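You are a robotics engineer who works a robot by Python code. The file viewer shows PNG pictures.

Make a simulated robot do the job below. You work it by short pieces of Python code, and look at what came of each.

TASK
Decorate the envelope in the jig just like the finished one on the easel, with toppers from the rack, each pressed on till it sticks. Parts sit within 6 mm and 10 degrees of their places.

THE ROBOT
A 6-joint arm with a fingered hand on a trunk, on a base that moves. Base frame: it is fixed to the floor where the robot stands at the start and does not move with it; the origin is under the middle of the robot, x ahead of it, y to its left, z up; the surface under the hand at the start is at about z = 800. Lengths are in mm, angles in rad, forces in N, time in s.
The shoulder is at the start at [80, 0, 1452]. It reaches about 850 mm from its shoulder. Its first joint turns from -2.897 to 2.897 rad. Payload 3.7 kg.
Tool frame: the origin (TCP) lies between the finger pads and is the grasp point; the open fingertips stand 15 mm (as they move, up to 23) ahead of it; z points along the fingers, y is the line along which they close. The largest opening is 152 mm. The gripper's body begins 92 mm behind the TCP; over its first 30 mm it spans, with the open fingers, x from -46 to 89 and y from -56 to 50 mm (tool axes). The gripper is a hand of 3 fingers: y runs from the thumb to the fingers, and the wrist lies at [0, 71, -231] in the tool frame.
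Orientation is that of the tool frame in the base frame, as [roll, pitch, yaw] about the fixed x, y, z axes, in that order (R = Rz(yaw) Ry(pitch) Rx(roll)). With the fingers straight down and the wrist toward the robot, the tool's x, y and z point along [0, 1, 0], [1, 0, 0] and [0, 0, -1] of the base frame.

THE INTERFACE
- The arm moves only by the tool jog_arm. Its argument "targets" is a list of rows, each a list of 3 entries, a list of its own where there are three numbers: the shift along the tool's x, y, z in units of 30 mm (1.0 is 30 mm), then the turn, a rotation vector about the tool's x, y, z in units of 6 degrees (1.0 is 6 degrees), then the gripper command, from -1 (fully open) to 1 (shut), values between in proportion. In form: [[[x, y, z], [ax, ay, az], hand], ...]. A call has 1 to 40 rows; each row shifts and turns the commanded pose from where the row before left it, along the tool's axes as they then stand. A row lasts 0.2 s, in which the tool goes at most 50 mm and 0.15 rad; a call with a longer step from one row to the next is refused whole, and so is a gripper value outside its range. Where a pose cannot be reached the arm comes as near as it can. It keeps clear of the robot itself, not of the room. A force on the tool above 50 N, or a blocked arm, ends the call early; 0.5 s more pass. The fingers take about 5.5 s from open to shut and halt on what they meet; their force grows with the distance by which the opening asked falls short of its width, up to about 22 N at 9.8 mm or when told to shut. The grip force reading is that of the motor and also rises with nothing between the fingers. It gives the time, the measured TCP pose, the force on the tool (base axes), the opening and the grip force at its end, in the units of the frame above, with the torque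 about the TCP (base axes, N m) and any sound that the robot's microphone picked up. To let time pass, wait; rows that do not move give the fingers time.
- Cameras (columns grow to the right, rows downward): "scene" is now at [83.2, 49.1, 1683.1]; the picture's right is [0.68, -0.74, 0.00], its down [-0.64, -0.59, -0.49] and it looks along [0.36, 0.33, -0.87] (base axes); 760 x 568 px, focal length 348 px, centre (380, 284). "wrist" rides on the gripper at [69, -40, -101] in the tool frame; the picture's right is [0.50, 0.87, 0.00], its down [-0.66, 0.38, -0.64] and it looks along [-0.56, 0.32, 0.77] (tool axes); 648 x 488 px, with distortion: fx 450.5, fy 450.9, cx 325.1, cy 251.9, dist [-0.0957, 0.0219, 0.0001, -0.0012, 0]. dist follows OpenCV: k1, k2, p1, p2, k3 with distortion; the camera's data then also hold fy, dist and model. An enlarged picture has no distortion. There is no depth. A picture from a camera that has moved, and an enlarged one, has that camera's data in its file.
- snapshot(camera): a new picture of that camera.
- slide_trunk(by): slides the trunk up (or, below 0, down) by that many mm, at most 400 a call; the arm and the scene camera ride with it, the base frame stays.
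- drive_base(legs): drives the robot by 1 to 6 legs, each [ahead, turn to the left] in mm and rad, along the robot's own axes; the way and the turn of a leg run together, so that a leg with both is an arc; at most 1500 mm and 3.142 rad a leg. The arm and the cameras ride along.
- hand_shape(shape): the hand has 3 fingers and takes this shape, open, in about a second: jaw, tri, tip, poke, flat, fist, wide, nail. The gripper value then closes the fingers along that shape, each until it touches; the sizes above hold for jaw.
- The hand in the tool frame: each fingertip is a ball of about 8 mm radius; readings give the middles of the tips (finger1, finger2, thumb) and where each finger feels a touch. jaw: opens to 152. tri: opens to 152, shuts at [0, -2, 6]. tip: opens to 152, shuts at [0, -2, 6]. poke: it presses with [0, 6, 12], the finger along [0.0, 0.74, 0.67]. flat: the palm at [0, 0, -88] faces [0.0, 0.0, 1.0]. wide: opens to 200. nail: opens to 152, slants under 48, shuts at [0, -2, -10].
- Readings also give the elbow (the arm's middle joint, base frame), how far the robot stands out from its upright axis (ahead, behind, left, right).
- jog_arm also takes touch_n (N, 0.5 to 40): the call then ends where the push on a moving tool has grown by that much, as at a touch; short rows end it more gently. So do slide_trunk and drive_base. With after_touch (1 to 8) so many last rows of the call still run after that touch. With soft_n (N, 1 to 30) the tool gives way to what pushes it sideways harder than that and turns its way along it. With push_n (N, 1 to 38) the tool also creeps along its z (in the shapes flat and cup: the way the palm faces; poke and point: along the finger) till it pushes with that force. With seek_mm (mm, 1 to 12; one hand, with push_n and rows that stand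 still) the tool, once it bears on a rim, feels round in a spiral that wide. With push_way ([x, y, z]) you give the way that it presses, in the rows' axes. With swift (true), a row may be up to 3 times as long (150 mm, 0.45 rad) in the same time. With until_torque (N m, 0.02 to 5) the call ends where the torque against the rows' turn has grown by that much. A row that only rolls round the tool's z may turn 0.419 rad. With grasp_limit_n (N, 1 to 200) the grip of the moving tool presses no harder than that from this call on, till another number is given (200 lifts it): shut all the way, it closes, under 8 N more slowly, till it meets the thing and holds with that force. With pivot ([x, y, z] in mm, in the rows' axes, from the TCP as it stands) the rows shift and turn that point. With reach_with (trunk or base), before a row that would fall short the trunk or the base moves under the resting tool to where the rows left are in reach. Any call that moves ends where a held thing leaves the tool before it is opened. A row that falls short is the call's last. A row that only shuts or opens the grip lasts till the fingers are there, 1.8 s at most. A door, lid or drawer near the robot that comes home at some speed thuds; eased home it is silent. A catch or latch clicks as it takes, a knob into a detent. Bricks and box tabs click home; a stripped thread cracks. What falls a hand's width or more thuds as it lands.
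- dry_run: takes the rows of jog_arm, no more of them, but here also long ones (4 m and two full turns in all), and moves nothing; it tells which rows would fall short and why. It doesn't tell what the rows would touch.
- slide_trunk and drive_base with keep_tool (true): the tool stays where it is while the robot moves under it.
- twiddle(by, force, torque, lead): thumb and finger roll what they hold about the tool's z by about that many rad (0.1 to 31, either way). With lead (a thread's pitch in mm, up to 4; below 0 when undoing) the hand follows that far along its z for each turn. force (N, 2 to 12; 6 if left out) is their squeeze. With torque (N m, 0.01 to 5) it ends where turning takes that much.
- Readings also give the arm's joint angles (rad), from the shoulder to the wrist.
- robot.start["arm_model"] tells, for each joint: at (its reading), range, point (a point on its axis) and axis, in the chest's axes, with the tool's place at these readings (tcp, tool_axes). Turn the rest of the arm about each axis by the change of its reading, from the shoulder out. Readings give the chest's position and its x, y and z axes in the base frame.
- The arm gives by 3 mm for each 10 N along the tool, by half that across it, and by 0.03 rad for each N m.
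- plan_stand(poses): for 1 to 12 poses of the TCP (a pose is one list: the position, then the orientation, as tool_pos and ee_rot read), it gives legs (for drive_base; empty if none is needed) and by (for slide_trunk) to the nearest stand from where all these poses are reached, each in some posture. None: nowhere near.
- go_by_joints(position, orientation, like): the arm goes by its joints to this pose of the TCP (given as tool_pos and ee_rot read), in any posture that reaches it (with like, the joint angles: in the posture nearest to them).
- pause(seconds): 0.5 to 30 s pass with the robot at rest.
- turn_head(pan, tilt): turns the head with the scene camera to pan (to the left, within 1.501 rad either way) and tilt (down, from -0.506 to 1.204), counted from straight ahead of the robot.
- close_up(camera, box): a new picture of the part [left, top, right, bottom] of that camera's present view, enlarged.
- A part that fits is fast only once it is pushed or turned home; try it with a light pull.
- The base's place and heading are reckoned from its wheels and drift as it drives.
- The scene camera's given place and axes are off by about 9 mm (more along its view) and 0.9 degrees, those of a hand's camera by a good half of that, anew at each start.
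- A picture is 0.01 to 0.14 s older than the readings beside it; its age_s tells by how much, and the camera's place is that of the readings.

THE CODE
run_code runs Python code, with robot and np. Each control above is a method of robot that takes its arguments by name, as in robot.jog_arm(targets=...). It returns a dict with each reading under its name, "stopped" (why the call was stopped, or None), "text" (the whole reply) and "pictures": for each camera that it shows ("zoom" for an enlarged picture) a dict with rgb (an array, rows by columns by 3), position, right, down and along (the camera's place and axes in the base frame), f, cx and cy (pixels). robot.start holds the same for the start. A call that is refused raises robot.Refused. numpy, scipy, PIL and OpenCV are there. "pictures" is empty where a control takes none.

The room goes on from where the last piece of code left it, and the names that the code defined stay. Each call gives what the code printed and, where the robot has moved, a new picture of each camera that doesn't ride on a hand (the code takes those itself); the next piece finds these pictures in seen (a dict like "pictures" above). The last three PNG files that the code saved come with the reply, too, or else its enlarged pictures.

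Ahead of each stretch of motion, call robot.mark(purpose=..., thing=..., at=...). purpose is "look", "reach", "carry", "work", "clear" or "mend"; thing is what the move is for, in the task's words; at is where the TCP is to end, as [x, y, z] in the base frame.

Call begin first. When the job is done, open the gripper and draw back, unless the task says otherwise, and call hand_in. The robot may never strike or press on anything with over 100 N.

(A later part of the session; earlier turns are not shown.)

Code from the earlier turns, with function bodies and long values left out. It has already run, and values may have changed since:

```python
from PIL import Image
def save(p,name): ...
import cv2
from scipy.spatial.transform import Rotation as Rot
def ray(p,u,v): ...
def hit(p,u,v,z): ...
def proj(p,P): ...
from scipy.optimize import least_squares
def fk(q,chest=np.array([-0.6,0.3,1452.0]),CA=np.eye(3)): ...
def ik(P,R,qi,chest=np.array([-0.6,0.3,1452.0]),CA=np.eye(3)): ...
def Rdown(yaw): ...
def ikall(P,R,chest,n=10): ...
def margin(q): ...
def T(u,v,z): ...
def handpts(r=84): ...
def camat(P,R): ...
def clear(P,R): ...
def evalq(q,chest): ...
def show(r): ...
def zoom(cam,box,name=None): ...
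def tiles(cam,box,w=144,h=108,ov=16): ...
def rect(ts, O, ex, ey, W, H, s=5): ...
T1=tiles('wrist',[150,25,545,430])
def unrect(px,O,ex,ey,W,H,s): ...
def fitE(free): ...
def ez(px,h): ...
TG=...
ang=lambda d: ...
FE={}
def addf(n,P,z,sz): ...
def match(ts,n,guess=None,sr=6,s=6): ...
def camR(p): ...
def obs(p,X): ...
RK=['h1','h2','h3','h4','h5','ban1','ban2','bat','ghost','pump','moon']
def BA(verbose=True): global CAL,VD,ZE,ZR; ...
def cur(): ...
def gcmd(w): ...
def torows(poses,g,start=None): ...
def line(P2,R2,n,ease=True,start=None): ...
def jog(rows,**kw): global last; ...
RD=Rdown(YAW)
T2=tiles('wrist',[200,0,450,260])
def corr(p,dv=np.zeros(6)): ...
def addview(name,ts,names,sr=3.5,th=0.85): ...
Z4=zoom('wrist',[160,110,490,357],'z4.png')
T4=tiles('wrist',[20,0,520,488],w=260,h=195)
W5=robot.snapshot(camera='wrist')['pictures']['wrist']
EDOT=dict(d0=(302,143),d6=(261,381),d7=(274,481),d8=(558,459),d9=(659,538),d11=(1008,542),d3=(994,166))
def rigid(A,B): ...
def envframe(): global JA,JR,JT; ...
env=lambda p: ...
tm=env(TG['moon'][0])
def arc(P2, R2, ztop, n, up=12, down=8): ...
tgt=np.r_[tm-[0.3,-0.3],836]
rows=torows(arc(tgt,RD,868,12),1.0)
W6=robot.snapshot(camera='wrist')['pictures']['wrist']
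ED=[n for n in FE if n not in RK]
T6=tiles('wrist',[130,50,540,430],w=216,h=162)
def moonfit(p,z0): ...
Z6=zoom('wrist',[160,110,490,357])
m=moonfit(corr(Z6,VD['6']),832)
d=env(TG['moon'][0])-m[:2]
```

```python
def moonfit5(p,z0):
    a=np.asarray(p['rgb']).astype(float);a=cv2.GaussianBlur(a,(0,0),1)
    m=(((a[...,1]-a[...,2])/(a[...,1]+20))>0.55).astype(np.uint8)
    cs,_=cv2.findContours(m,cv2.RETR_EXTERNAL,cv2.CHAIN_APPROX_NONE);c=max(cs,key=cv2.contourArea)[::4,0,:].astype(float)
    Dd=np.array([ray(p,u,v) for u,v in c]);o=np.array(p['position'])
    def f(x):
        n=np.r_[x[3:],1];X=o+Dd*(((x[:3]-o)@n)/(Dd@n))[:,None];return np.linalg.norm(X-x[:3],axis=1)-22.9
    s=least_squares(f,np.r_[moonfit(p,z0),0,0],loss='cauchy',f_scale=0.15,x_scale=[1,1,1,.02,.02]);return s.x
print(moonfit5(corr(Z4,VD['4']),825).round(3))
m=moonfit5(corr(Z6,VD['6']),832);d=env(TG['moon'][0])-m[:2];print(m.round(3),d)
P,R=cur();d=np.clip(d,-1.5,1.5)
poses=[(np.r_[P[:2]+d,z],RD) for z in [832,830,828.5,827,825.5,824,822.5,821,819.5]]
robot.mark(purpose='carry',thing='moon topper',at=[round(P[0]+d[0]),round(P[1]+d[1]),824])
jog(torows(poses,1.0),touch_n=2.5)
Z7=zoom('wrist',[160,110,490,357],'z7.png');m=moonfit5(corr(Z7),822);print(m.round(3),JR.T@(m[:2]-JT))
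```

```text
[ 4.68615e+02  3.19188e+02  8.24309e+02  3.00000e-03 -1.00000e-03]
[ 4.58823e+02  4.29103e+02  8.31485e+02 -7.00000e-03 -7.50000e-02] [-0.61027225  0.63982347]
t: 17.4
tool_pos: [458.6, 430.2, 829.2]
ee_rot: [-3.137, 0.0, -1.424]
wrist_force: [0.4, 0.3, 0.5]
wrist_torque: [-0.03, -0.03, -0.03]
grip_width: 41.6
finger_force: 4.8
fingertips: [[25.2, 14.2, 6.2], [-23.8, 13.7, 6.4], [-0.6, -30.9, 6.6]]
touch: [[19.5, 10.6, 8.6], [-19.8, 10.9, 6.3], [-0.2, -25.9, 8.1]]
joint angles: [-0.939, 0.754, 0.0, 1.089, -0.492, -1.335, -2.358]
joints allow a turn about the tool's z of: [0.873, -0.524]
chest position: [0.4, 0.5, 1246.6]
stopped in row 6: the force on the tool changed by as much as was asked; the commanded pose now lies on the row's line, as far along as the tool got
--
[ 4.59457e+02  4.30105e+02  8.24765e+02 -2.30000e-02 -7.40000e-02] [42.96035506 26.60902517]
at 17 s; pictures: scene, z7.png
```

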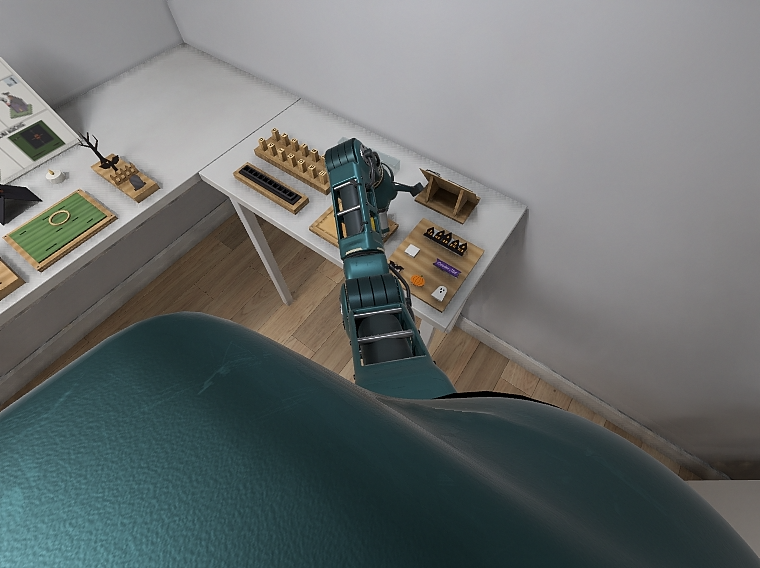

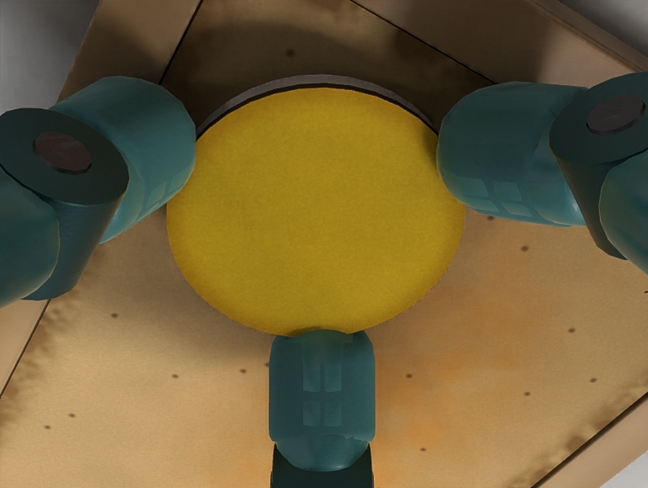

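```python
Z0=[0,0,0]
robot.mark(purpose='carry',thing='moon topper',at=[459,430,829])
jog([[[0,0,0.7/30],Z0,1.0],[Z0,Z0,gcmd(52)]])
Z8=zoom('wrist',[160,90,490,337],'z8.png');m=moonfit5(corr(Z8),819);print(m.round(3),JR.T@(m[:2]-JT))
```

```text
t: 19.1
tool_pos: [458.4, 430.5, 829.0]
ee_rot: [-3.137, 0.0, -1.426]
wrist_force: [-1.1, -0.1, 1.8]
wrist_torque: [0.0, -0.04, 0.0]
grip_width: 52.8
finger_force: 0.1
fingertips: [[28.8, 17.1, 6.4], [-28.3, 15.9, 5.8], [-0.2, -35.9, 6.1]]
touch: [[30.3, 12.2, 14.7], -, [0.9, -39.9, 16.6]]
joint angles: [-0.939, 0.754, 0.0, 1.087, -0.494, -1.335, -2.356]
joints allow a turn about the tool's z of: [0.873, -0.524]
chest position: [0.2, 0.5, 1246.6]
--
[ 4.59004e+02  4.30698e+02  8.19395e+02  2.00000e-03 -1.00000e-03] [42.30953986 26.24467952]
at 19 s; pictures: scene, z8.png
```

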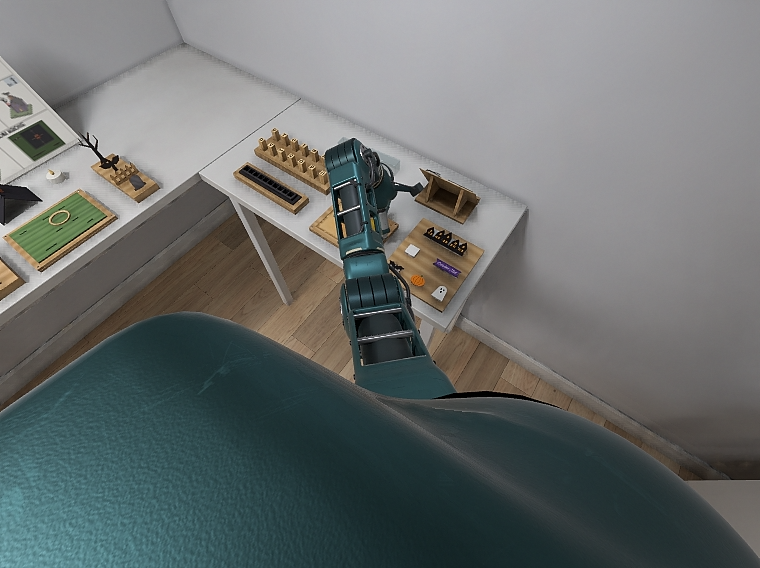

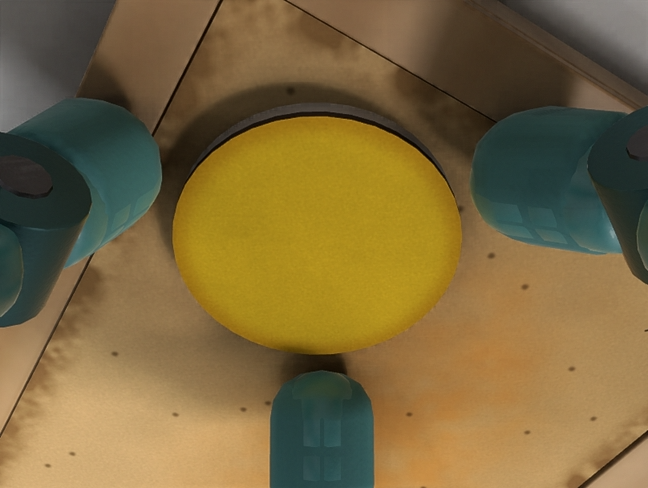

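```python
robot.mark(purpose='work',thing='press the moon topper on',at=[459,430.5,833])
c=np.array([458.8,430.5])
poses=[(np.r_[c,z],RD) for z in (835,840,841,840,838,835.5)]
jog(torows(poses,[gcmd(w) for w in (52,46,16,16,16,16)]))
Z9=zoom('wrist',[160,90,490,337],'z9.png')
```

```text
t: 20.8
tool_pos: [458.4, 432.0, 832.8]
ee_rot: [3.141, 0.001, -1.43]
wrist_force: [1.7, 0.3, 0.2]
wrist_torque: [0.02, -0.01, 0.01]
grip_width: 19.5
finger_force: 0.2
fingertips: [[13.5, 6.6, 5.3], [-11.9, 6.6, 5.1], [-0.1, -15.4, 4.7]]
joint angles: [-0.939, 0.761, 0.0, 1.096, -0.489, -1.354, -2.361]
joints allow a turn about the tool's z of: [0.873, -0.524]
chest position: [0.6, 0.6, 1246.6]
--
at 21 s; pictures: scene, z9.png
```

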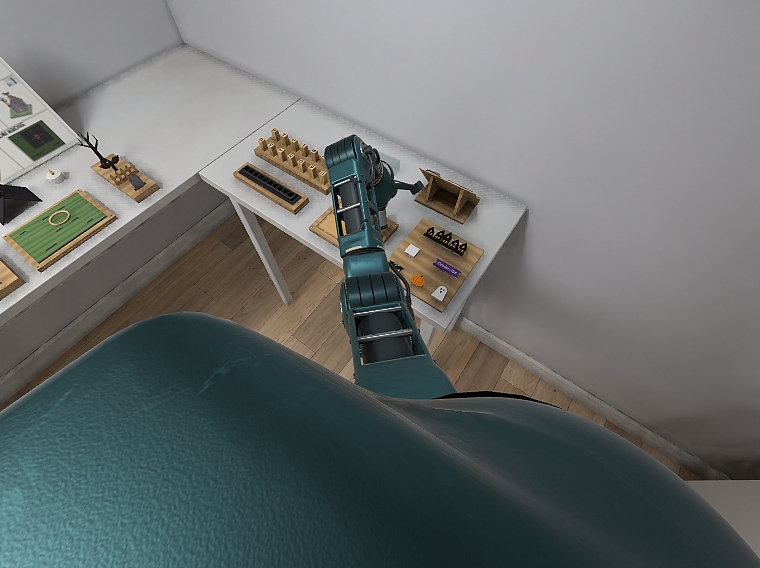

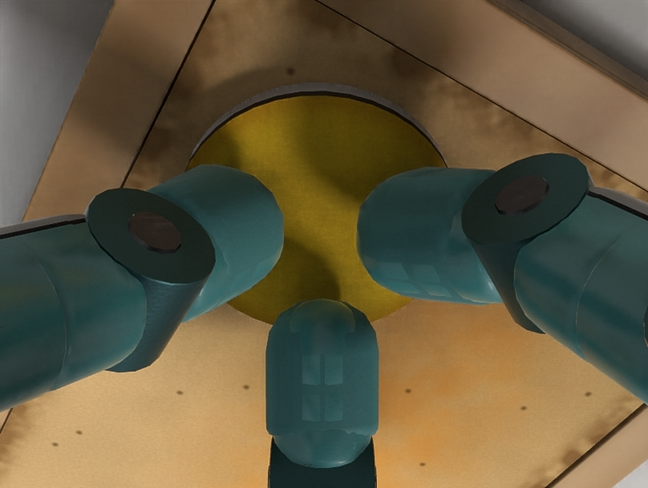

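```python
jog([[Z0,Z0,gcmd(16)]]*10,push_n=18)
Z9=zoom('wrist',[160,90,490,337],'z9.png')
```

```text
t: 23.1
tool_pos: [460.3, 433.1, 832.9]
ee_rot: [-3.129, 0.011, -1.428]
wrist_force: [0.3, -0.1, 19.0]
mean force: [-0.24, -0.92, 15.5]
wrist_torque: [0.01, -0.02, -0.03]
grip_width: 14.9
finger_force: 0.0
fingertips: [[14.1, 7.6, 6.6], [-15.6, 9.4, 6.7], [0.2, -18.8, 7.2]]
touch: [[10.4, 9.3, 16.5], [-11.9, 11.8, 16.2], [3.1, -19.3, 16.3]]
joint angles: [-0.939, 0.763, 0.0, 1.077, -0.496, -1.328, -2.347]
joints allow a turn about the tool's z of: [0.698, -0.524]
chest position: [-2.4, -2.5, 1247.1]
--
at 23 s; pictures: scene, z9.png
```

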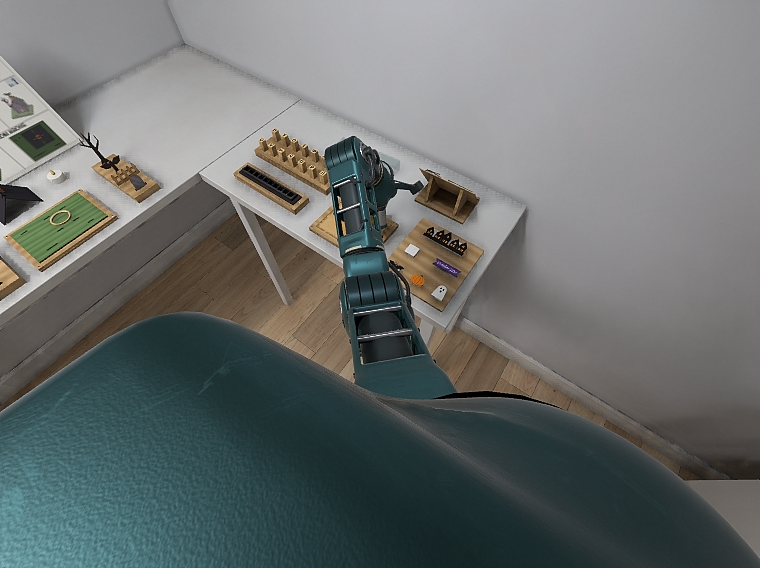

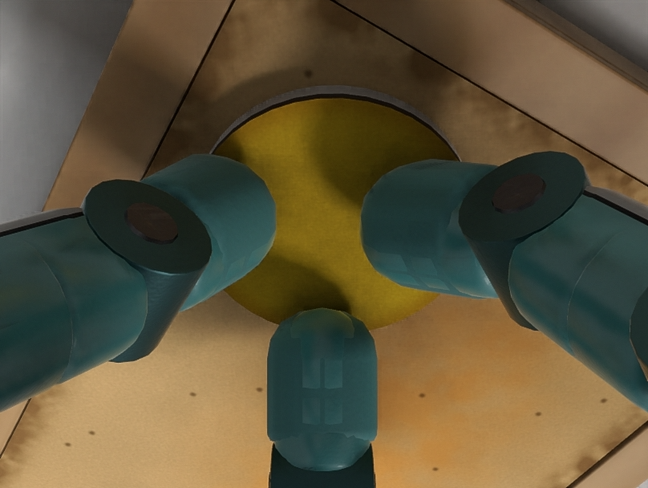

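```python
def up(mm,g): return [[0,0,-mm/30],[0,0,0],float(g)]
robot.mark(purpose='work',thing='check the moon topper with a light pull',at=[459,430.5,830])
jog([up(5,gcmd(16)),up(6,gcmd(16)),up(4,gcmd(24)),up(0,gcmd(54))])
jog(torows(line([458.8,430.4,830.0],RD,3),gcmd(54)))
Z10=zoom('wrist',[160,90,490,337],'z10.png');m=moonfit5(corr(Z10),819);print(m.round(3),JR.T@(m[:2]-JT))
```

```text
t: 24.6
tool_pos: [459.6, 430.9, 834.7]
ee_rot: [-3.139, -0.002, -1.429]
wrist_force: [-0.7, 0.3, 0.5]
wrist_torque: [-0.01, 0.03, -0.03]
grip_width: 53.5
finger_force: 0.0
fingertips: [[29.3, 18.0, 5.6], [-31.6, 18.3, 6.0], [-0.2, -35.4, 5.9]]
joint angles: [-0.939, 0.764, 0.0, 1.094, -0.49, -1.358, -2.361]
joints allow a turn about the tool's z of: [0.873, -0.524]
chest position: [-0.2, -0.2, 1246.7]
--
t: 25.6
tool_pos: [456.7, 430.5, 831.2]
ee_rot: [-3.139, -0.002, -1.429]
wrist_force: [0.1, 0.2, -0.1]
wrist_torque: [0.0, 0.01, -0.03]
grip_width: 53.5
finger_force: 0.0
fingertips: [[29.3, 18.0, 5.6], [-31.6, 18.3, 6.0], [-0.2, -35.4, 5.9]]
joint angles: [-0.941, 0.756, 0.0, 1.094, -0.492, -1.349, -2.356]
joints allow a turn about the tool's z of: [0.873, -0.524]
chest position: [-0.2, -0.2, 1246.7]
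--
[4.58176e+02 4.30578e+02 8.18498e+02 3.00000e-03 1.00000e-03] [42.31031537 25.40851826]
at 26 s; pictures: scene, z10.png
```

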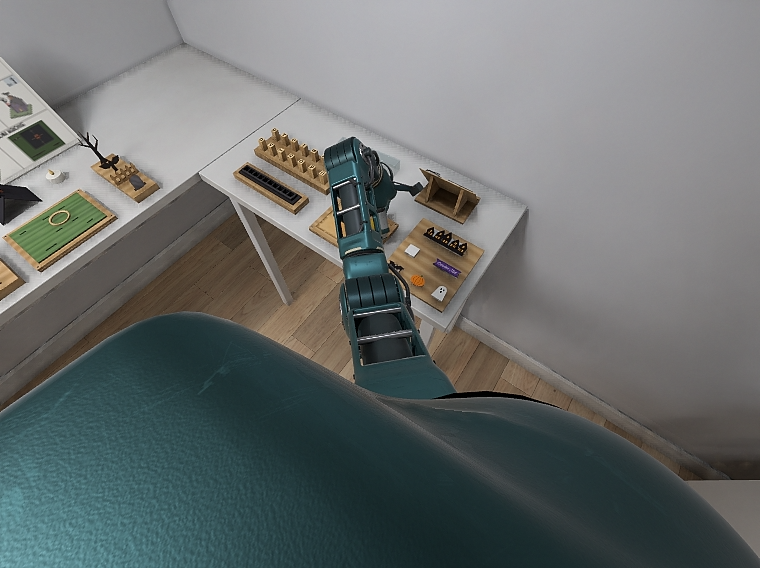

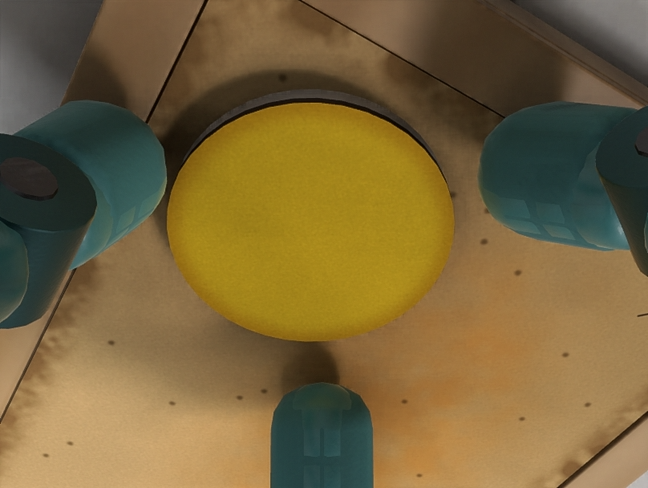

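```python
P,R=cur()
jog(torows([(P+[1.3,0,-2.2],R)],gcmd(54))+[up(0,1)],grasp_limit_n=6)
Z11=zoom('wrist',[160,90,490,337],'z11.png')
jog([up(1.5,1),up(1.5,1),up(0,1),up(0,1),up(0,1)])
Z12=zoom('wrist',[160,90,490,337],'z12.png')
for z in (Z11,Z12):
    m=moonfit5(corr(z),819);print(m.round(3),JR.T@(m[:2]-JT))
```

```text
t: 27.3
tool_pos: [459.1, 430.8, 829.9]
ee_rot: [-3.137, 0.0, -1.429]
wrist_force: [-0.5, 0.6, 2.3]
wrist_torque: [0.05, 0.06, -0.03]
grip_width: 33.7
finger_force: 5.6
fingertips: [[20.4, 12.1, 4.6], [-20.2, 12.0, 6.3], [-0.6, -22.0, 5.4]]
touch: [[20.8, 10.8, 14.4], [-18.8, 11.0, 14.9], [0.0, -23.5, 14.0]]
joint angles: [-0.937, 0.757, 0.0, 1.089, -0.49, -1.342, -2.356]
joints allow a turn about the tool's z of: [0.873, -0.524]
chest position: [-0.6, -0.5, 1246.7]
--
t: 28.4
tool_pos: [458.3, 432.2, 831.3]
ee_rot: [-3.139, -0.002, -1.429]
wrist_force: [0.2, 0.4, -0.3]
mean force: [-0.03, 0.08, -0.33]
wrist_torque: [0.0, -0.02, 0.0]
grip_width: 34.2
finger_force: 4.2
fingertips: [[20.4, 12.1, 4.6], [-20.2, 12.0, 6.3], [-0.8, -23.0, 4.9]]
touch: [[21.1, 9.9, 14.7], [-18.4, 9.6, 15.8], [0.2, -24.1, 13.4]]
joint angles: [-0.937, 0.763, 0.0, 1.086, -0.49, -1.346, -2.358]
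joints allow a turn about the tool's z of: [0.873, -0.524]
chest position: [-0.2, -0.2, 1246.7]
--
[4.57494e+02 4.31071e+02 8.19049e+02 6.00000e-03 7.00000e-03] [41.72506301 24.80314251]
[ 4.58621e+02  4.31400e+02  8.19825e+02 -3.00000e-03  9.00000e-03] [41.55949844 25.96505615]
at 28 s; pictures: scene, z11.png, z12.png
```

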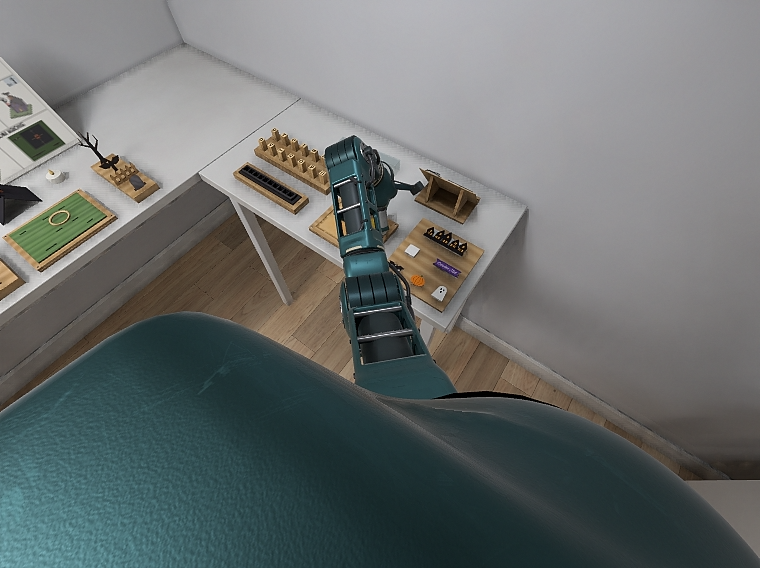

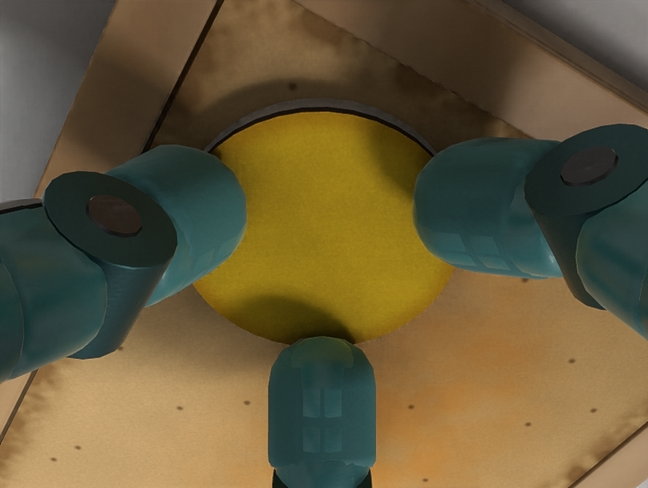

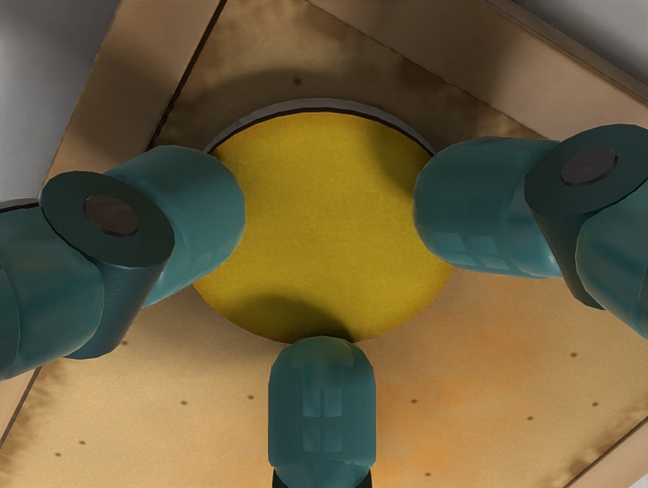

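```python
def localize(ts,names=None,sr=3,th=0.9):
    # refine the camera pose on the envelope's specks
    ts=ts if isinstance(ts,list) else [ts]
    cs=[corr(t) for t in ts];o={}
    for n in (names or ED):
        X,c=match(cs,n,guess=FE[n]['B'],sr=sr)
        if X is not None and c>th: o[n]=obs(cs[0],X)
    def f(dv):
        c=corr(ts[0],dv);return np.r_[dv[:3]/1.0,dv[3:]/0.003,np.concatenate([(obs(c,FE[n]['B'])-v)*150/0.1 for n,v in o.items()])]
    s=least_squares(f,np.zeros(6),loss='soft_l1',x_scale=[1,1,1,.003,.003,.003])
    return s.x,len(o)
for nm,z in dict(Z8=Z8,Z9=Z9,Z10=Z10,Z11=Z11,Z12=Z12).items():
    dv,k=localize(z);m=moonfit5(corr(z,dv),819);m2=moonfit(corr(z,dv),819);print(nm,k,corr(z,dv)['position'].round(1),m[2:].round(3),(JR.T@(m[:2]-JT)).round(2),m2[2].round(2),(JR.T@(m2[:2]-JT)).round(2))
```

```text
Z8 4 [507.6 367.1 932.1] [ 8.19074e+02  3.00000e-03 -1.00000e-03] [42.31 25.62] 818.67 [42.06 25.47]
Z9 5 [508.2 367.7 936.3] [ 8.17503e+02  1.80000e-02 -1.00000e-03] [41.36 25.16] 817.57 [41.4  25.16]
Z10 4 [506.2 367.3 934.2] [ 8.19023e+02  3.00000e-03 -0.00000e+00] [42.23 25.56] 818.6 [41.97 25.41]
Z11 6 [507.7 366.9 934.1] [8.18701e+02 5.00000e-03 8.00000e-03] [41.98 25.4 ] 818.09 [41.64 25.12]
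Z12 5 [508.6 367.5 935.2] [ 8.19968e+02 -3.00000e-03  9.00000e-03] [41.54 25.95] 818.98 [40.97 25.58]
at 28 s; pictures: none, as the robot has not moved
```

```python
jog([up(2,1),up(2,1),up(0,1),up(0,1)])
Z13=zoom('wrist',[160,90,490,337],'z13.png')
def moonrep(z):
    dv,k=localize(z);m=moonfit5(corr(z,dv),819);print(k,corr(z,dv)['position'].round(1),m[2:].round(3),(JR.T@(m[:2]-JT)).round(2));return m
m=moonrep(Z13)
```

```text
t: 29.3
tool_pos: [459.2, 431.3, 833.7]
ee_rot: [-3.139, -0.002, -1.429]
wrist_force: [0.2, -0.3, 0.1]
mean force: [0.07, -0.37, -0.5]
wrist_torque: [0.01, -0.02, 0.02]
grip_width: 34.5
finger_force: 3.9
fingertips: [[20.4, 12.1, 4.6], [-20.2, 12.0, 6.3], [-0.8, -23.0, 4.9]]
touch: [[21.5, 10.6, 13.2], [-19.1, 10.3, 15.2], [0.1, -24.3, 13.9]]
joint angles: [-0.939, 0.763, 0.0, 1.094, -0.49, -1.354, -2.363]
joints allow a turn about the tool's z of: [0.873, -0.524]
chest position: [-0.2, -0.2, 1246.7]
--
6 [508.2 367.8 938.3] [ 8.2303e+02 -7.0000e-03  1.6000e-02] [41.52 25.81]
at 29 s; pictures: scene, z13.png
```

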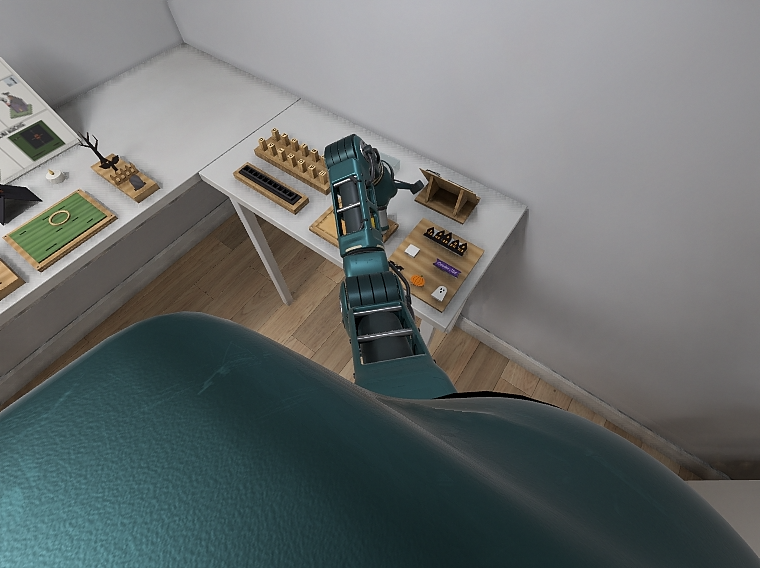

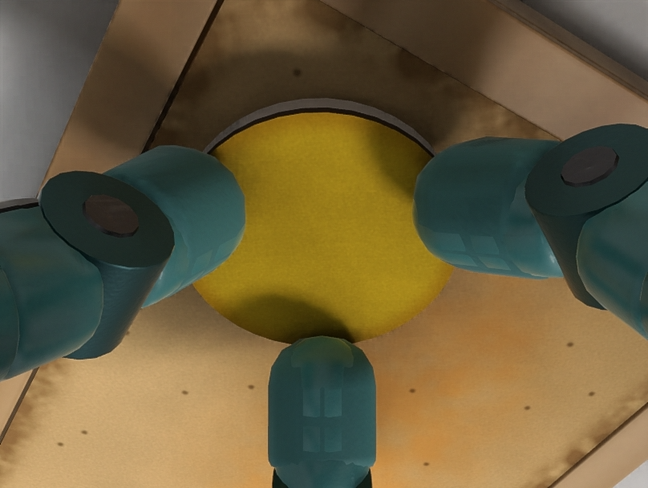

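```python
P,R=cur()
d=JR@(TG['moon'][0]-np.array([41.75,25.94]));print(d)
robot.mark(purpose='mend',thing='moon topper: lift clear and set it down again',at=[round(P[0]+d[0]),round(P[1]+d[1]),830])
poses=[(P+np.r_[d*a,z],R) for a,z in [(0,6),(0.2,16),(0.5,24),(0.8,26),(1,20),(1,10),(1,3),(1,-1),(1,-3),(1,-4)]]
jog(torows(poses,1.0))
Z14=zoom('wrist',[160,90,490,337],'z14.png');m=moonrep(Z14)
```

```text
[-0.40989257 -1.46560073]
t: 31.5
tool_pos: [458.3, 429.6, 832.2]
ee_rot: [-3.139, -0.002, -1.429]
wrist_force: [-0.5, -0.2, -0.1]
wrist_torque: [-0.02, -0.02, 0.07]
grip_width: 33.4
finger_force: 4.9
fingertips: [[20.4, 12.1, 4.6], [-20.2, 12.0, 6.3], [-0.8, -23.0, 4.9]]
touch: [[20.6, 10.4, 14.1], [-19.2, 9.9, 13.7], [1.4, -24.1, 14.9]]
joint angles: [-0.937, 0.754, 0.0, 1.103, -0.489, -1.354, -2.363]
joints allow a turn about the tool's z of: [0.873, -0.524]
chest position: [-0.1, -0.3, 1246.7]
--
5 [507.6 365.7 936. ] [8.20266e+02 1.70000e-02 1.10000e-02] [43.57 25.05]
at 32 s; pictures: scene, z14.png
```

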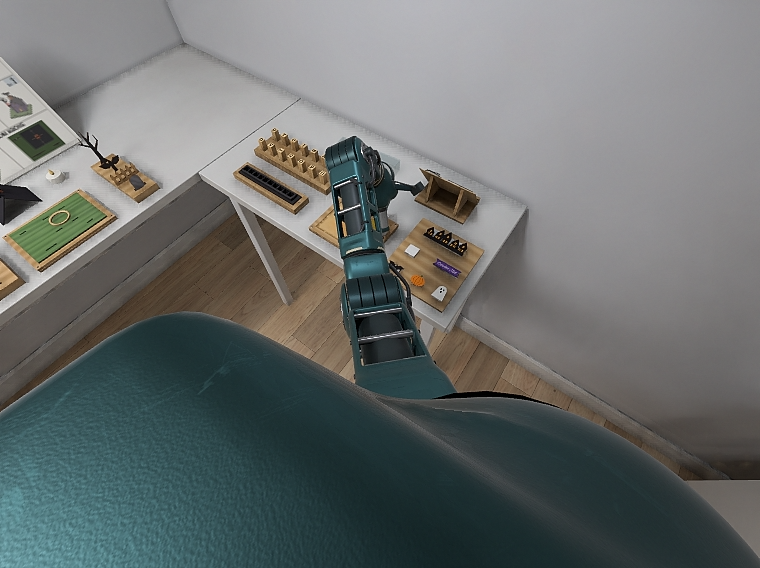

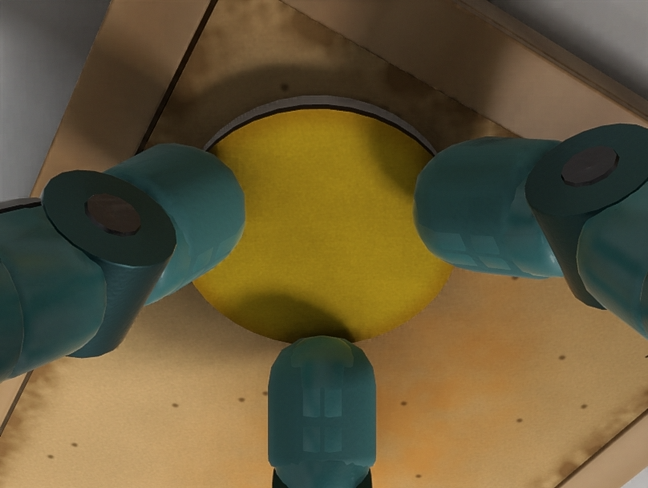

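```python
robot.mark(purpose='work',thing='press the moon topper on',at=[458,430,833])
jog([up(0,gcmd(44)),up(4,gcmd(44)),up(1,1),up(0,1)],grasp_limit_n=15)
Z15=zoom('wrist',[160,90,490,337],'z15.png');m=moonrep(Z15)
jog([up(0,1)]*20,push_n=30)
Z16=zoom('wrist',[160,90,490,337],'z16.png');m=moonrep(Z16)
```

```text
t: 33.4
tool_pos: [458.0, 429.8, 837.0]
ee_rot: [-3.139, -0.002, -1.429]
wrist_force: [0.3, -0.1, -0.7]
wrist_torque: [0.0, 0.01, -0.01]
grip_width: 21.4
finger_force: 0.0
fingertips: [[17.3, 9.9, 5.9], [-15.9, 8.6, 5.9], [0.0, -18.9, 6.6]]
joint angles: [-0.937, 0.757, 0.0, 1.117, -0.489, -1.368, -2.372]
joints allow a turn about the tool's z of: [0.873, -0.524]
chest position: [-0.2, -0.2, 1246.7]
--
6 [508.  365.6 940.8] [8.17877e+02 9.00000e-03 1.00000e-03] [43.59 25.44]
t: 37.9
tool_pos: [459.1, 431.7, 831.3]
ee_rot: [-3.127, 0.013, -1.432]
wrist_force: [-4.5, -2.2, 30.2]
mean force: [-3.35, -1.59, 26.06]
wrist_torque: [-0.08, 0.05, -0.01]
grip_width: 0.0
finger_force: 14.8
fingertips: [[6.3, 4.0, 5.7], [-4.5, 2.8, 6.6], [-0.2, -5.5, 6.5]]
touch: [-, [-2.4, 2.9, 10.6], -]
joint angles: [-0.937, 0.759, 0.0, 1.077, -0.496, -1.323, -2.346]
joints allow a turn about the tool's z of: [0.698, -0.524]
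chest position: [-3.6, -3.9, 1246.5]
--
2 [506.7 365.7 936.1] [ 9.36074e+02 -3.00000e-03  1.00000e-03] [95.64 49.85]
at 38 s; pictures: scene, z15.png, z16.png
```

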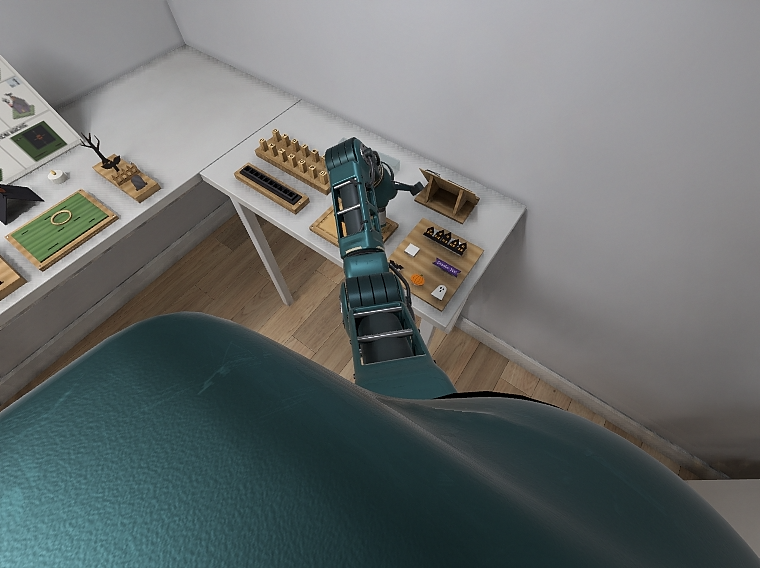

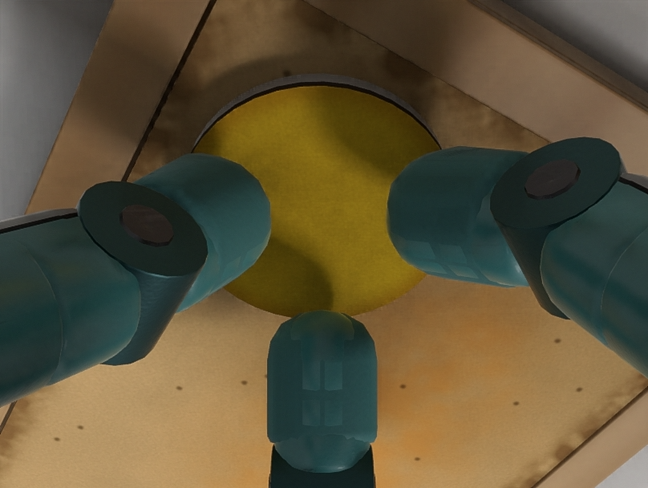

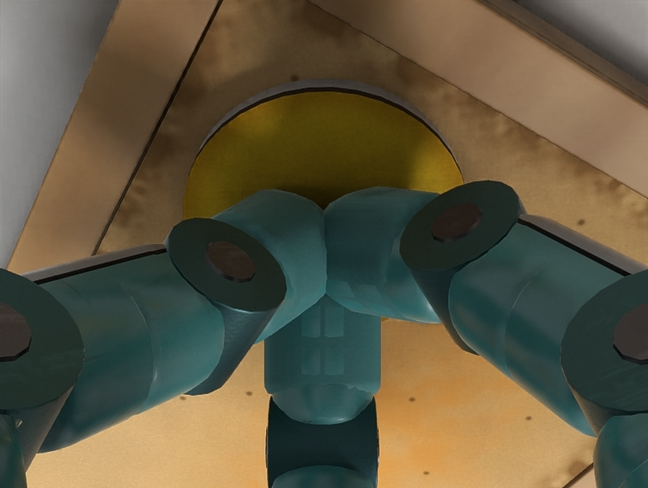

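```python
robot.mark(purpose='work',thing='check the moon topper with a light pull',at=[458.5,429.5,830])
jog([up(7,1),up(9,1),up(7,1),up(3,1),up(0,gcmd(50)),up(0,gcmd(50))])
Z17=zoom('wrist',[160,90,490,337],'z17.png');m=moonrep(Z17);print(m)
```

```text
t: 40.0
tool_pos: [459.4, 429.4, 838.4]
ee_rot: [-3.141, 0.002, -1.431]
wrist_force: [-0.1, 0.2, -0.9]
mean force: [-0.1, -0.2, 0.1]
wrist_torque: [0.04, -0.02, -0.02]
grip_width: 51.5
finger_force: 0.1
fingertips: [[28.9, 17.4, 6.0], [-28.4, 16.1, 5.9], [0.0, -33.0, 5.5]]
joint angles: [-0.934, 0.759, 0.0, 1.121, -0.487, -1.37, -2.374]
joints allow a turn about the tool's z of: [0.873, -0.524]
chest position: [-1.4, 0.1, 1247.1]
--
6 [508.5 365.2 942.7] [8.18892e+02 1.00000e-03 3.00000e-03] [44.15 25.81]
[4.58836650e+02 4.28816990e+02 8.18891923e+02 1.05504386e-03
 2.57702343e-03]
at 40 s; pictures: scene, z17.png
```

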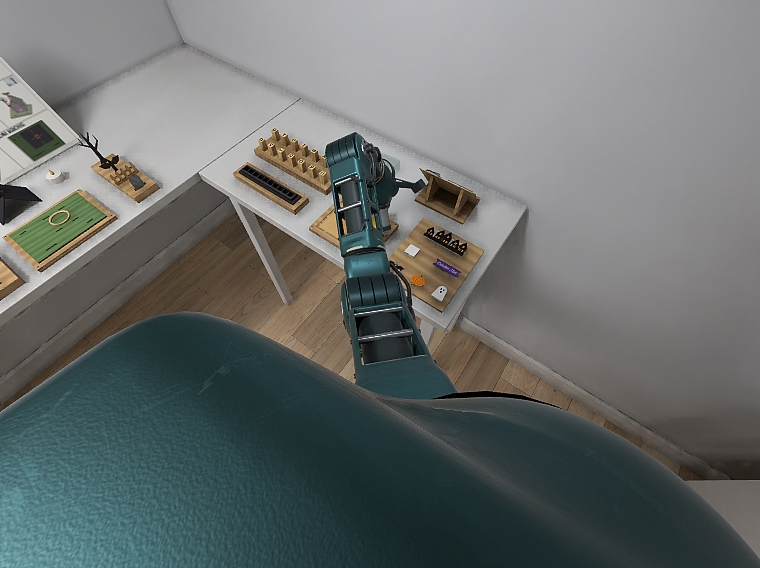

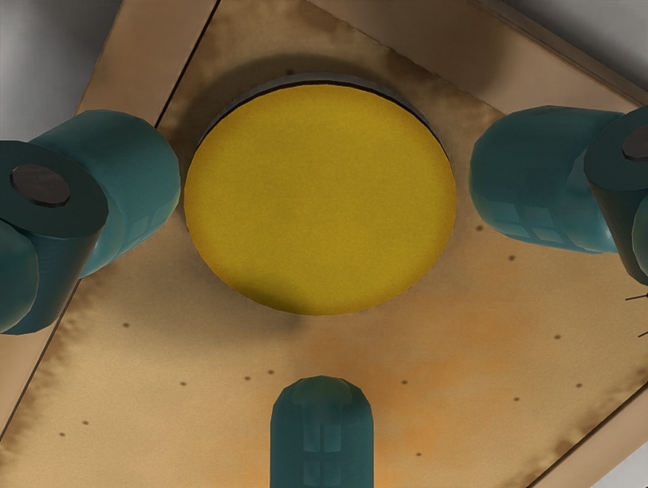

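```python
g=gcmd(50)
jog([up(-5,g),up(-4.2,g),up(0,gcmd(30))],grasp_limit_n=3)
Z18=zoom('wrist',[160,90,490,337],'z18.png');m=moonrep(Z18)
```

```text
t: 42.0
tool_pos: [460.2, 428.9, 830.1]
ee_rot: [-3.141, 0.002, -1.431]
wrist_force: [0.2, -1.1, 1.1]
wrist_torque: [0.03, 0.02, 0.0]
grip_width: 32.3
finger_force: 3.2
fingertips: [[21.3, 12.5, 5.9], [-21.8, 11.5, 6.2], [0.2, -21.9, 4.6]]
touch: [[20.3, 10.0, 15.2], [-19.7, 9.9, 15.0], [-0.3, -23.9, 15.2]]
joint angles: [-0.934, 0.757, 0.0, 1.091, -0.49, -1.344, -2.361]
joints allow a turn about the tool's z of: [0.873, -0.524]
chest position: [-1.6, -0.2, 1247.1]
--
5 [509.1 364.8 934.5] [8.18908e+02 4.00000e-03 9.00000e-03] [44.09 25.97]
at 42 s; pictures: scene, z18.png
```

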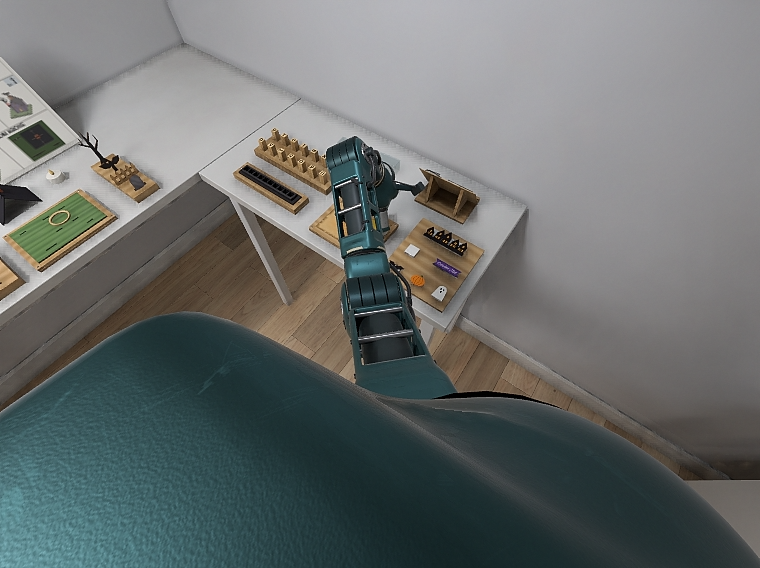

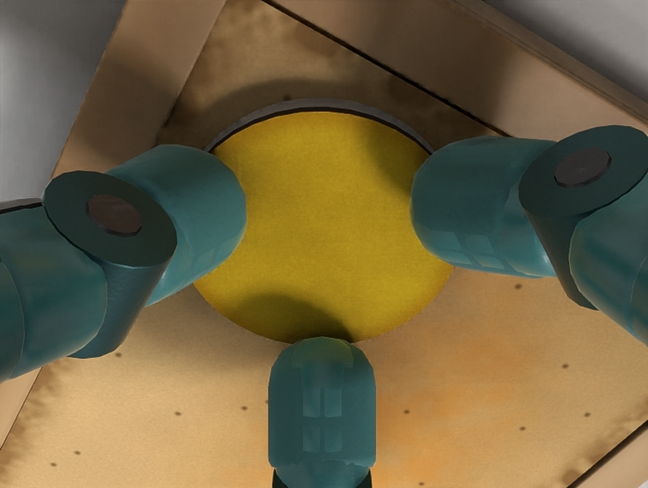

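```python
g=gcmd(30)
jog([up(1.7,g),up(1.7,g),up(0,g),up(0,g)])
Z19=zoom('wrist',[160,90,490,337],'z19.png');m=moonrep(Z19)
```

```text
t: 42.9
tool_pos: [458.6, 429.3, 831.0]
ee_rot: [-3.141, 0.0, -1.431]
wrist_force: [0.8, -1.1, -0.9]
mean force: [0.66, -1.46, -0.28]
wrist_torque: [-0.02, 0.0, -0.02]
grip_width: 33.0
finger_force: 2.9
fingertips: [[21.3, 12.5, 5.9], [-20.2, 12.3, 4.5], [-0.2, -23.1, 4.7]]
touch: [[21.3, 10.0, 14.4], [-20.6, 9.1, 15.3], [0.9, -24.6, 14.8]]
joint angles: [-0.937, 0.757, 0.0, 1.096, -0.492, -1.351, -2.361]
joints allow a turn about the tool's z of: [0.873, -0.524]
chest position: [-1.3, -0.2, 1247.1]
--
6 [507.9 365.4 935.5] [ 8.19291e+02 -1.00000e-03  1.60000e-02] [44.   25.94]
at 43 s; pictures: scene, z19.png
```

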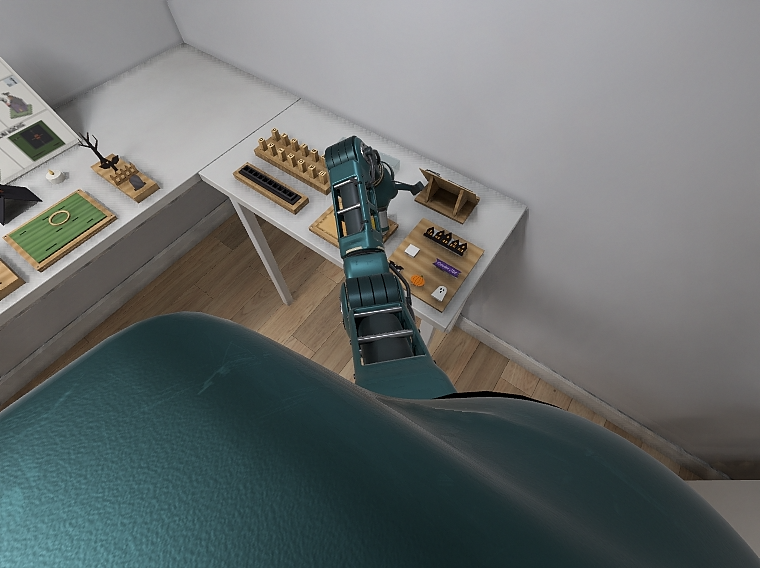

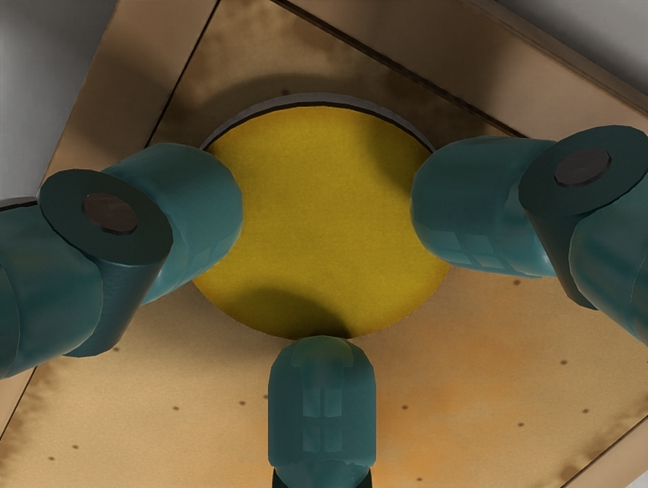

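```python
UX=np.array([np.cos(np.radians(8.1)),np.sin(np.radians(8.1))]);RX=np.array([UX[1],-UX[0]])   # topper up, topper right
pb=FE['bat']['B'][:2]-3.5*UX;print(pb)
robot.mark(purpose='clear',thing='moon topper',at=[459,429,831])
jog([up(-1,gcmd(30)),up(0,gcmd(44))])
Z20=zoom('wrist',[130,40,520,333],'z20.png');m=moonrep(Z20)
robot.mark(purpose='reach',thing='bat topper',at=[round(pb[0]),round(pb[1]),828])
rows=torows(arc(np.r_[pb,848],RD,868,10,down=4),[gcmd(44)]*4+[gcmd(36)]*6)
jog(rows)
W21=robot.snapshot(camera='wrist')['pictures']['wrist'];save(W21,'w21.png')
Z21=zoom('wrist',[230,110,420,252],'z21.png')
```

```text
[405.30040714 314.50710718]
t: 44.0
tool_pos: [458.5, 429.7, 830.9]
ee_rot: [-3.141, 0.002, -1.43]
wrist_force: [0.3, 0.5, -0.2]
wrist_torque: [0.0, 0.01, -0.01]
grip_width: 42.7
finger_force: 0.2
fingertips: [[26.1, 14.8, 5.5], [-25.0, 15.5, 6.0], [-0.5, -30.2, 5.6]]
joint angles: [-0.937, 0.756, 0.0, 1.098, -0.49, -1.349, -2.361]
joints allow a turn about the tool's z of: [0.873, -0.524]
chest position: [-1.4, -0.0, 1247.1]
--
6 [507.7 365.8 936. ] [8.18617e+02 6.00000e-03 3.00000e-03] [43.94 25.75]
t: 46.4
tool_pos: [404.6, 312.8, 850.5]
ee_rot: [3.141, 0.002, -1.431]
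wrist_force: [1.0, -0.2, -0.1]
wrist_torque: [0.0, -0.01, 0.01]
grip_width: 34.9
finger_force: 0.2
fingertips: [[23.8, 12.8, 5.7], [-22.0, 12.9, 5.7], [0.1, -24.8, 6.4]]
joint angles: [-0.871, 0.408, 0.0, 1.824, -0.443, -1.663, -2.583]
joints allow a turn about the tool's z of: [0.698, -0.349]
chest position: [-1.4, -0.0, 1247.1]
--
at 46 s; pictures: scene, z20.png, w21.png, z21.png
```

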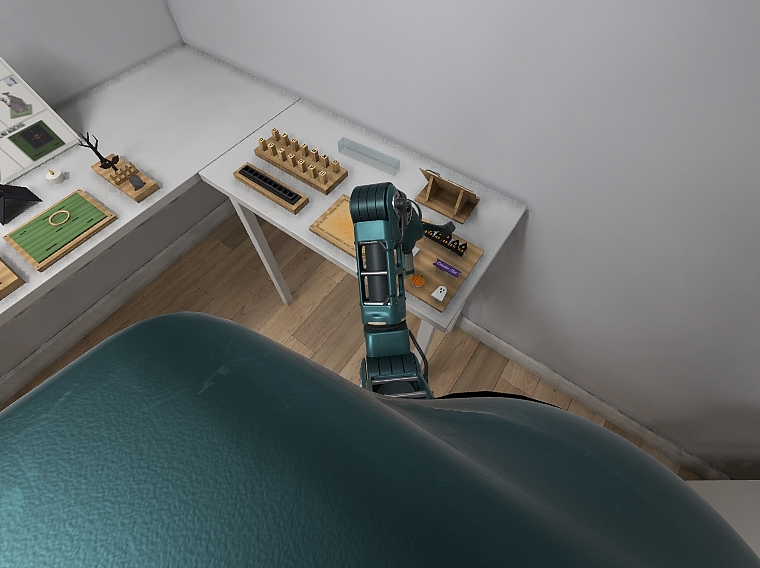

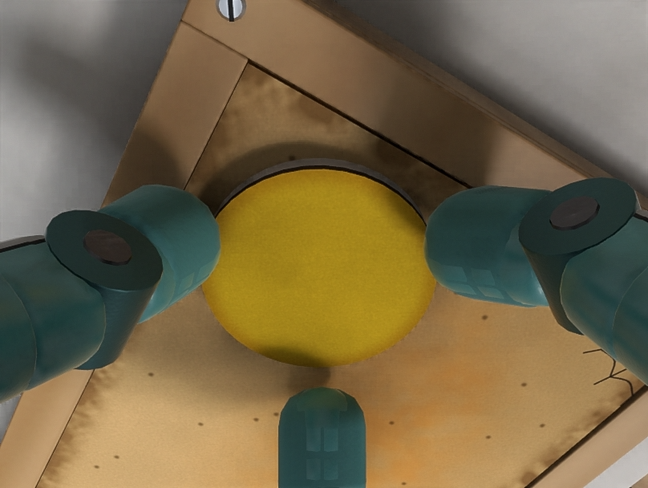

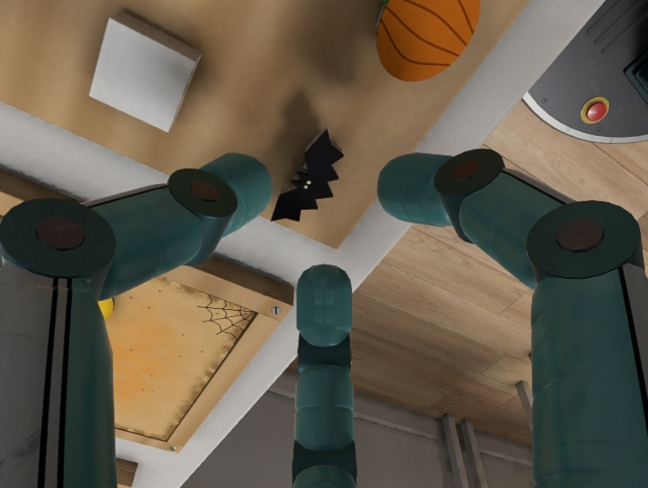

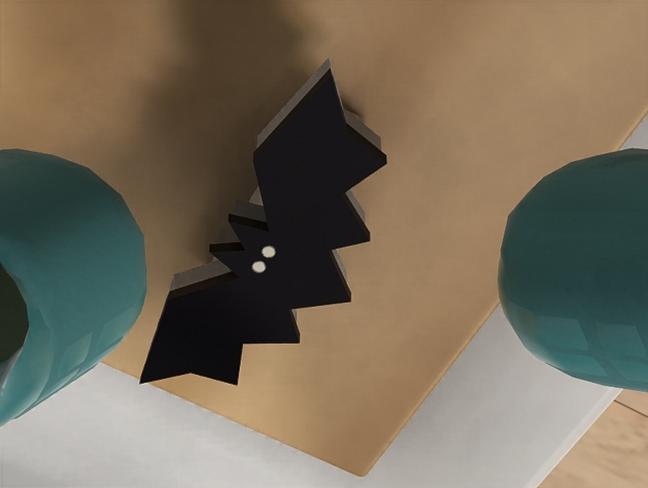

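```python
T21=tiles('wrist',[90,0,490,450],w=216,h=162)
addview('21',T21,['bat','pump']+ED,sr=3);BA(False);envframe();print(ZR,ZE,VD['21'].round(3))
c=corr(Z21,VD['21']);print(c['position'],cur()[0])
eye=(hit(c,268.5,252,ZR)+hit(c,259,267,ZR))/2;print(eye,FE['bat']['B'])
px=[(331,68),(346,123),(386,163),(346,193),(370,240),(331,250),(351,301),(291,310),(299,343),(243,344),(237,384),(190,374),(140,383),(168,299),(238,277),(210,252),(243,250),(229,223),(269,231),(254,158)]
BO=np.array([[(hit(c,u,v,ZR)-eye)[:2]@a for a in (RX,UX)] for u,v in px]);print(BO.round(1).tolist())
cw=corr(W21,VD['21'])
print([[round(float((hit(cw,u,v,ZR-4.6)-FE['moon']['B'])[:2]@a),1) for a in (RX,UX)] for u,v in [(110,17),(197,63),(168,131),(89,96)]])
ims=[rect([corr(t,VD[v]) for t in ts],eye-[0,0,4.6],np.r_[RX,0],np.r_[UX,0],56,40,10) for v,ts in (('1',T1),('2',T2),('4',T4),('21',[Z21]))]
im=np.vstack([np.hstack(ims[:2]),np.hstack(ims[2:])]);Image.fromarray((255*(im/255.)**0.6).astype(np.uint8)).save('bat.png')
```

```text
[('bat', [0.4, -0.2], 0.98), ('d9', [0.7, 0.6], 0.99), ('d11', [0.7, 0.6], 0.99), ('d12', [0.6, 0.6], 1.0), ('d13', [0.6, 0.6], 0.9), ('d14', [0.6, 0.6], 0.99), ('web', [0.6, 0.5], 0.98)]
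envelope [427.  468.7] -81.78 0.35 0.9954
825.7820648165782 815.270814488862 [ 0.115  0.081  0.445  0.     0.001 -0.   ]
[454.33854837 249.13230531 954.17459416] [404.6 312.8 850.5]
[408.9209224  314.99850155 825.78206482] [408.88751711 314.94658406 825.78206482]
[[20.7, 4.4], [16.7, 0.5], [15.0, -4.9], [10.4, -3.2], [7.2, -7.9], [4.3, -5.2], [0.1, -10.0], [-3.8, -5.3], [-7.0, -8.0], [-10.0, -3.0], [-14.8, -4.9], [-16.1, -0.0], [-19.8, 4.0], [-8.9, 6.1], [-3.1, 1.2], [-1.9, 5.0], [-0.1, 2.3], [1.9, 4.9], [3.1, 1.1], [9.3, 6.1]]
[[13.4, 12.4], [13.0, -13.5], [-11.8, -12.9], [-12.5, 12.4]]
at 46 s; pictures: bat.png
```

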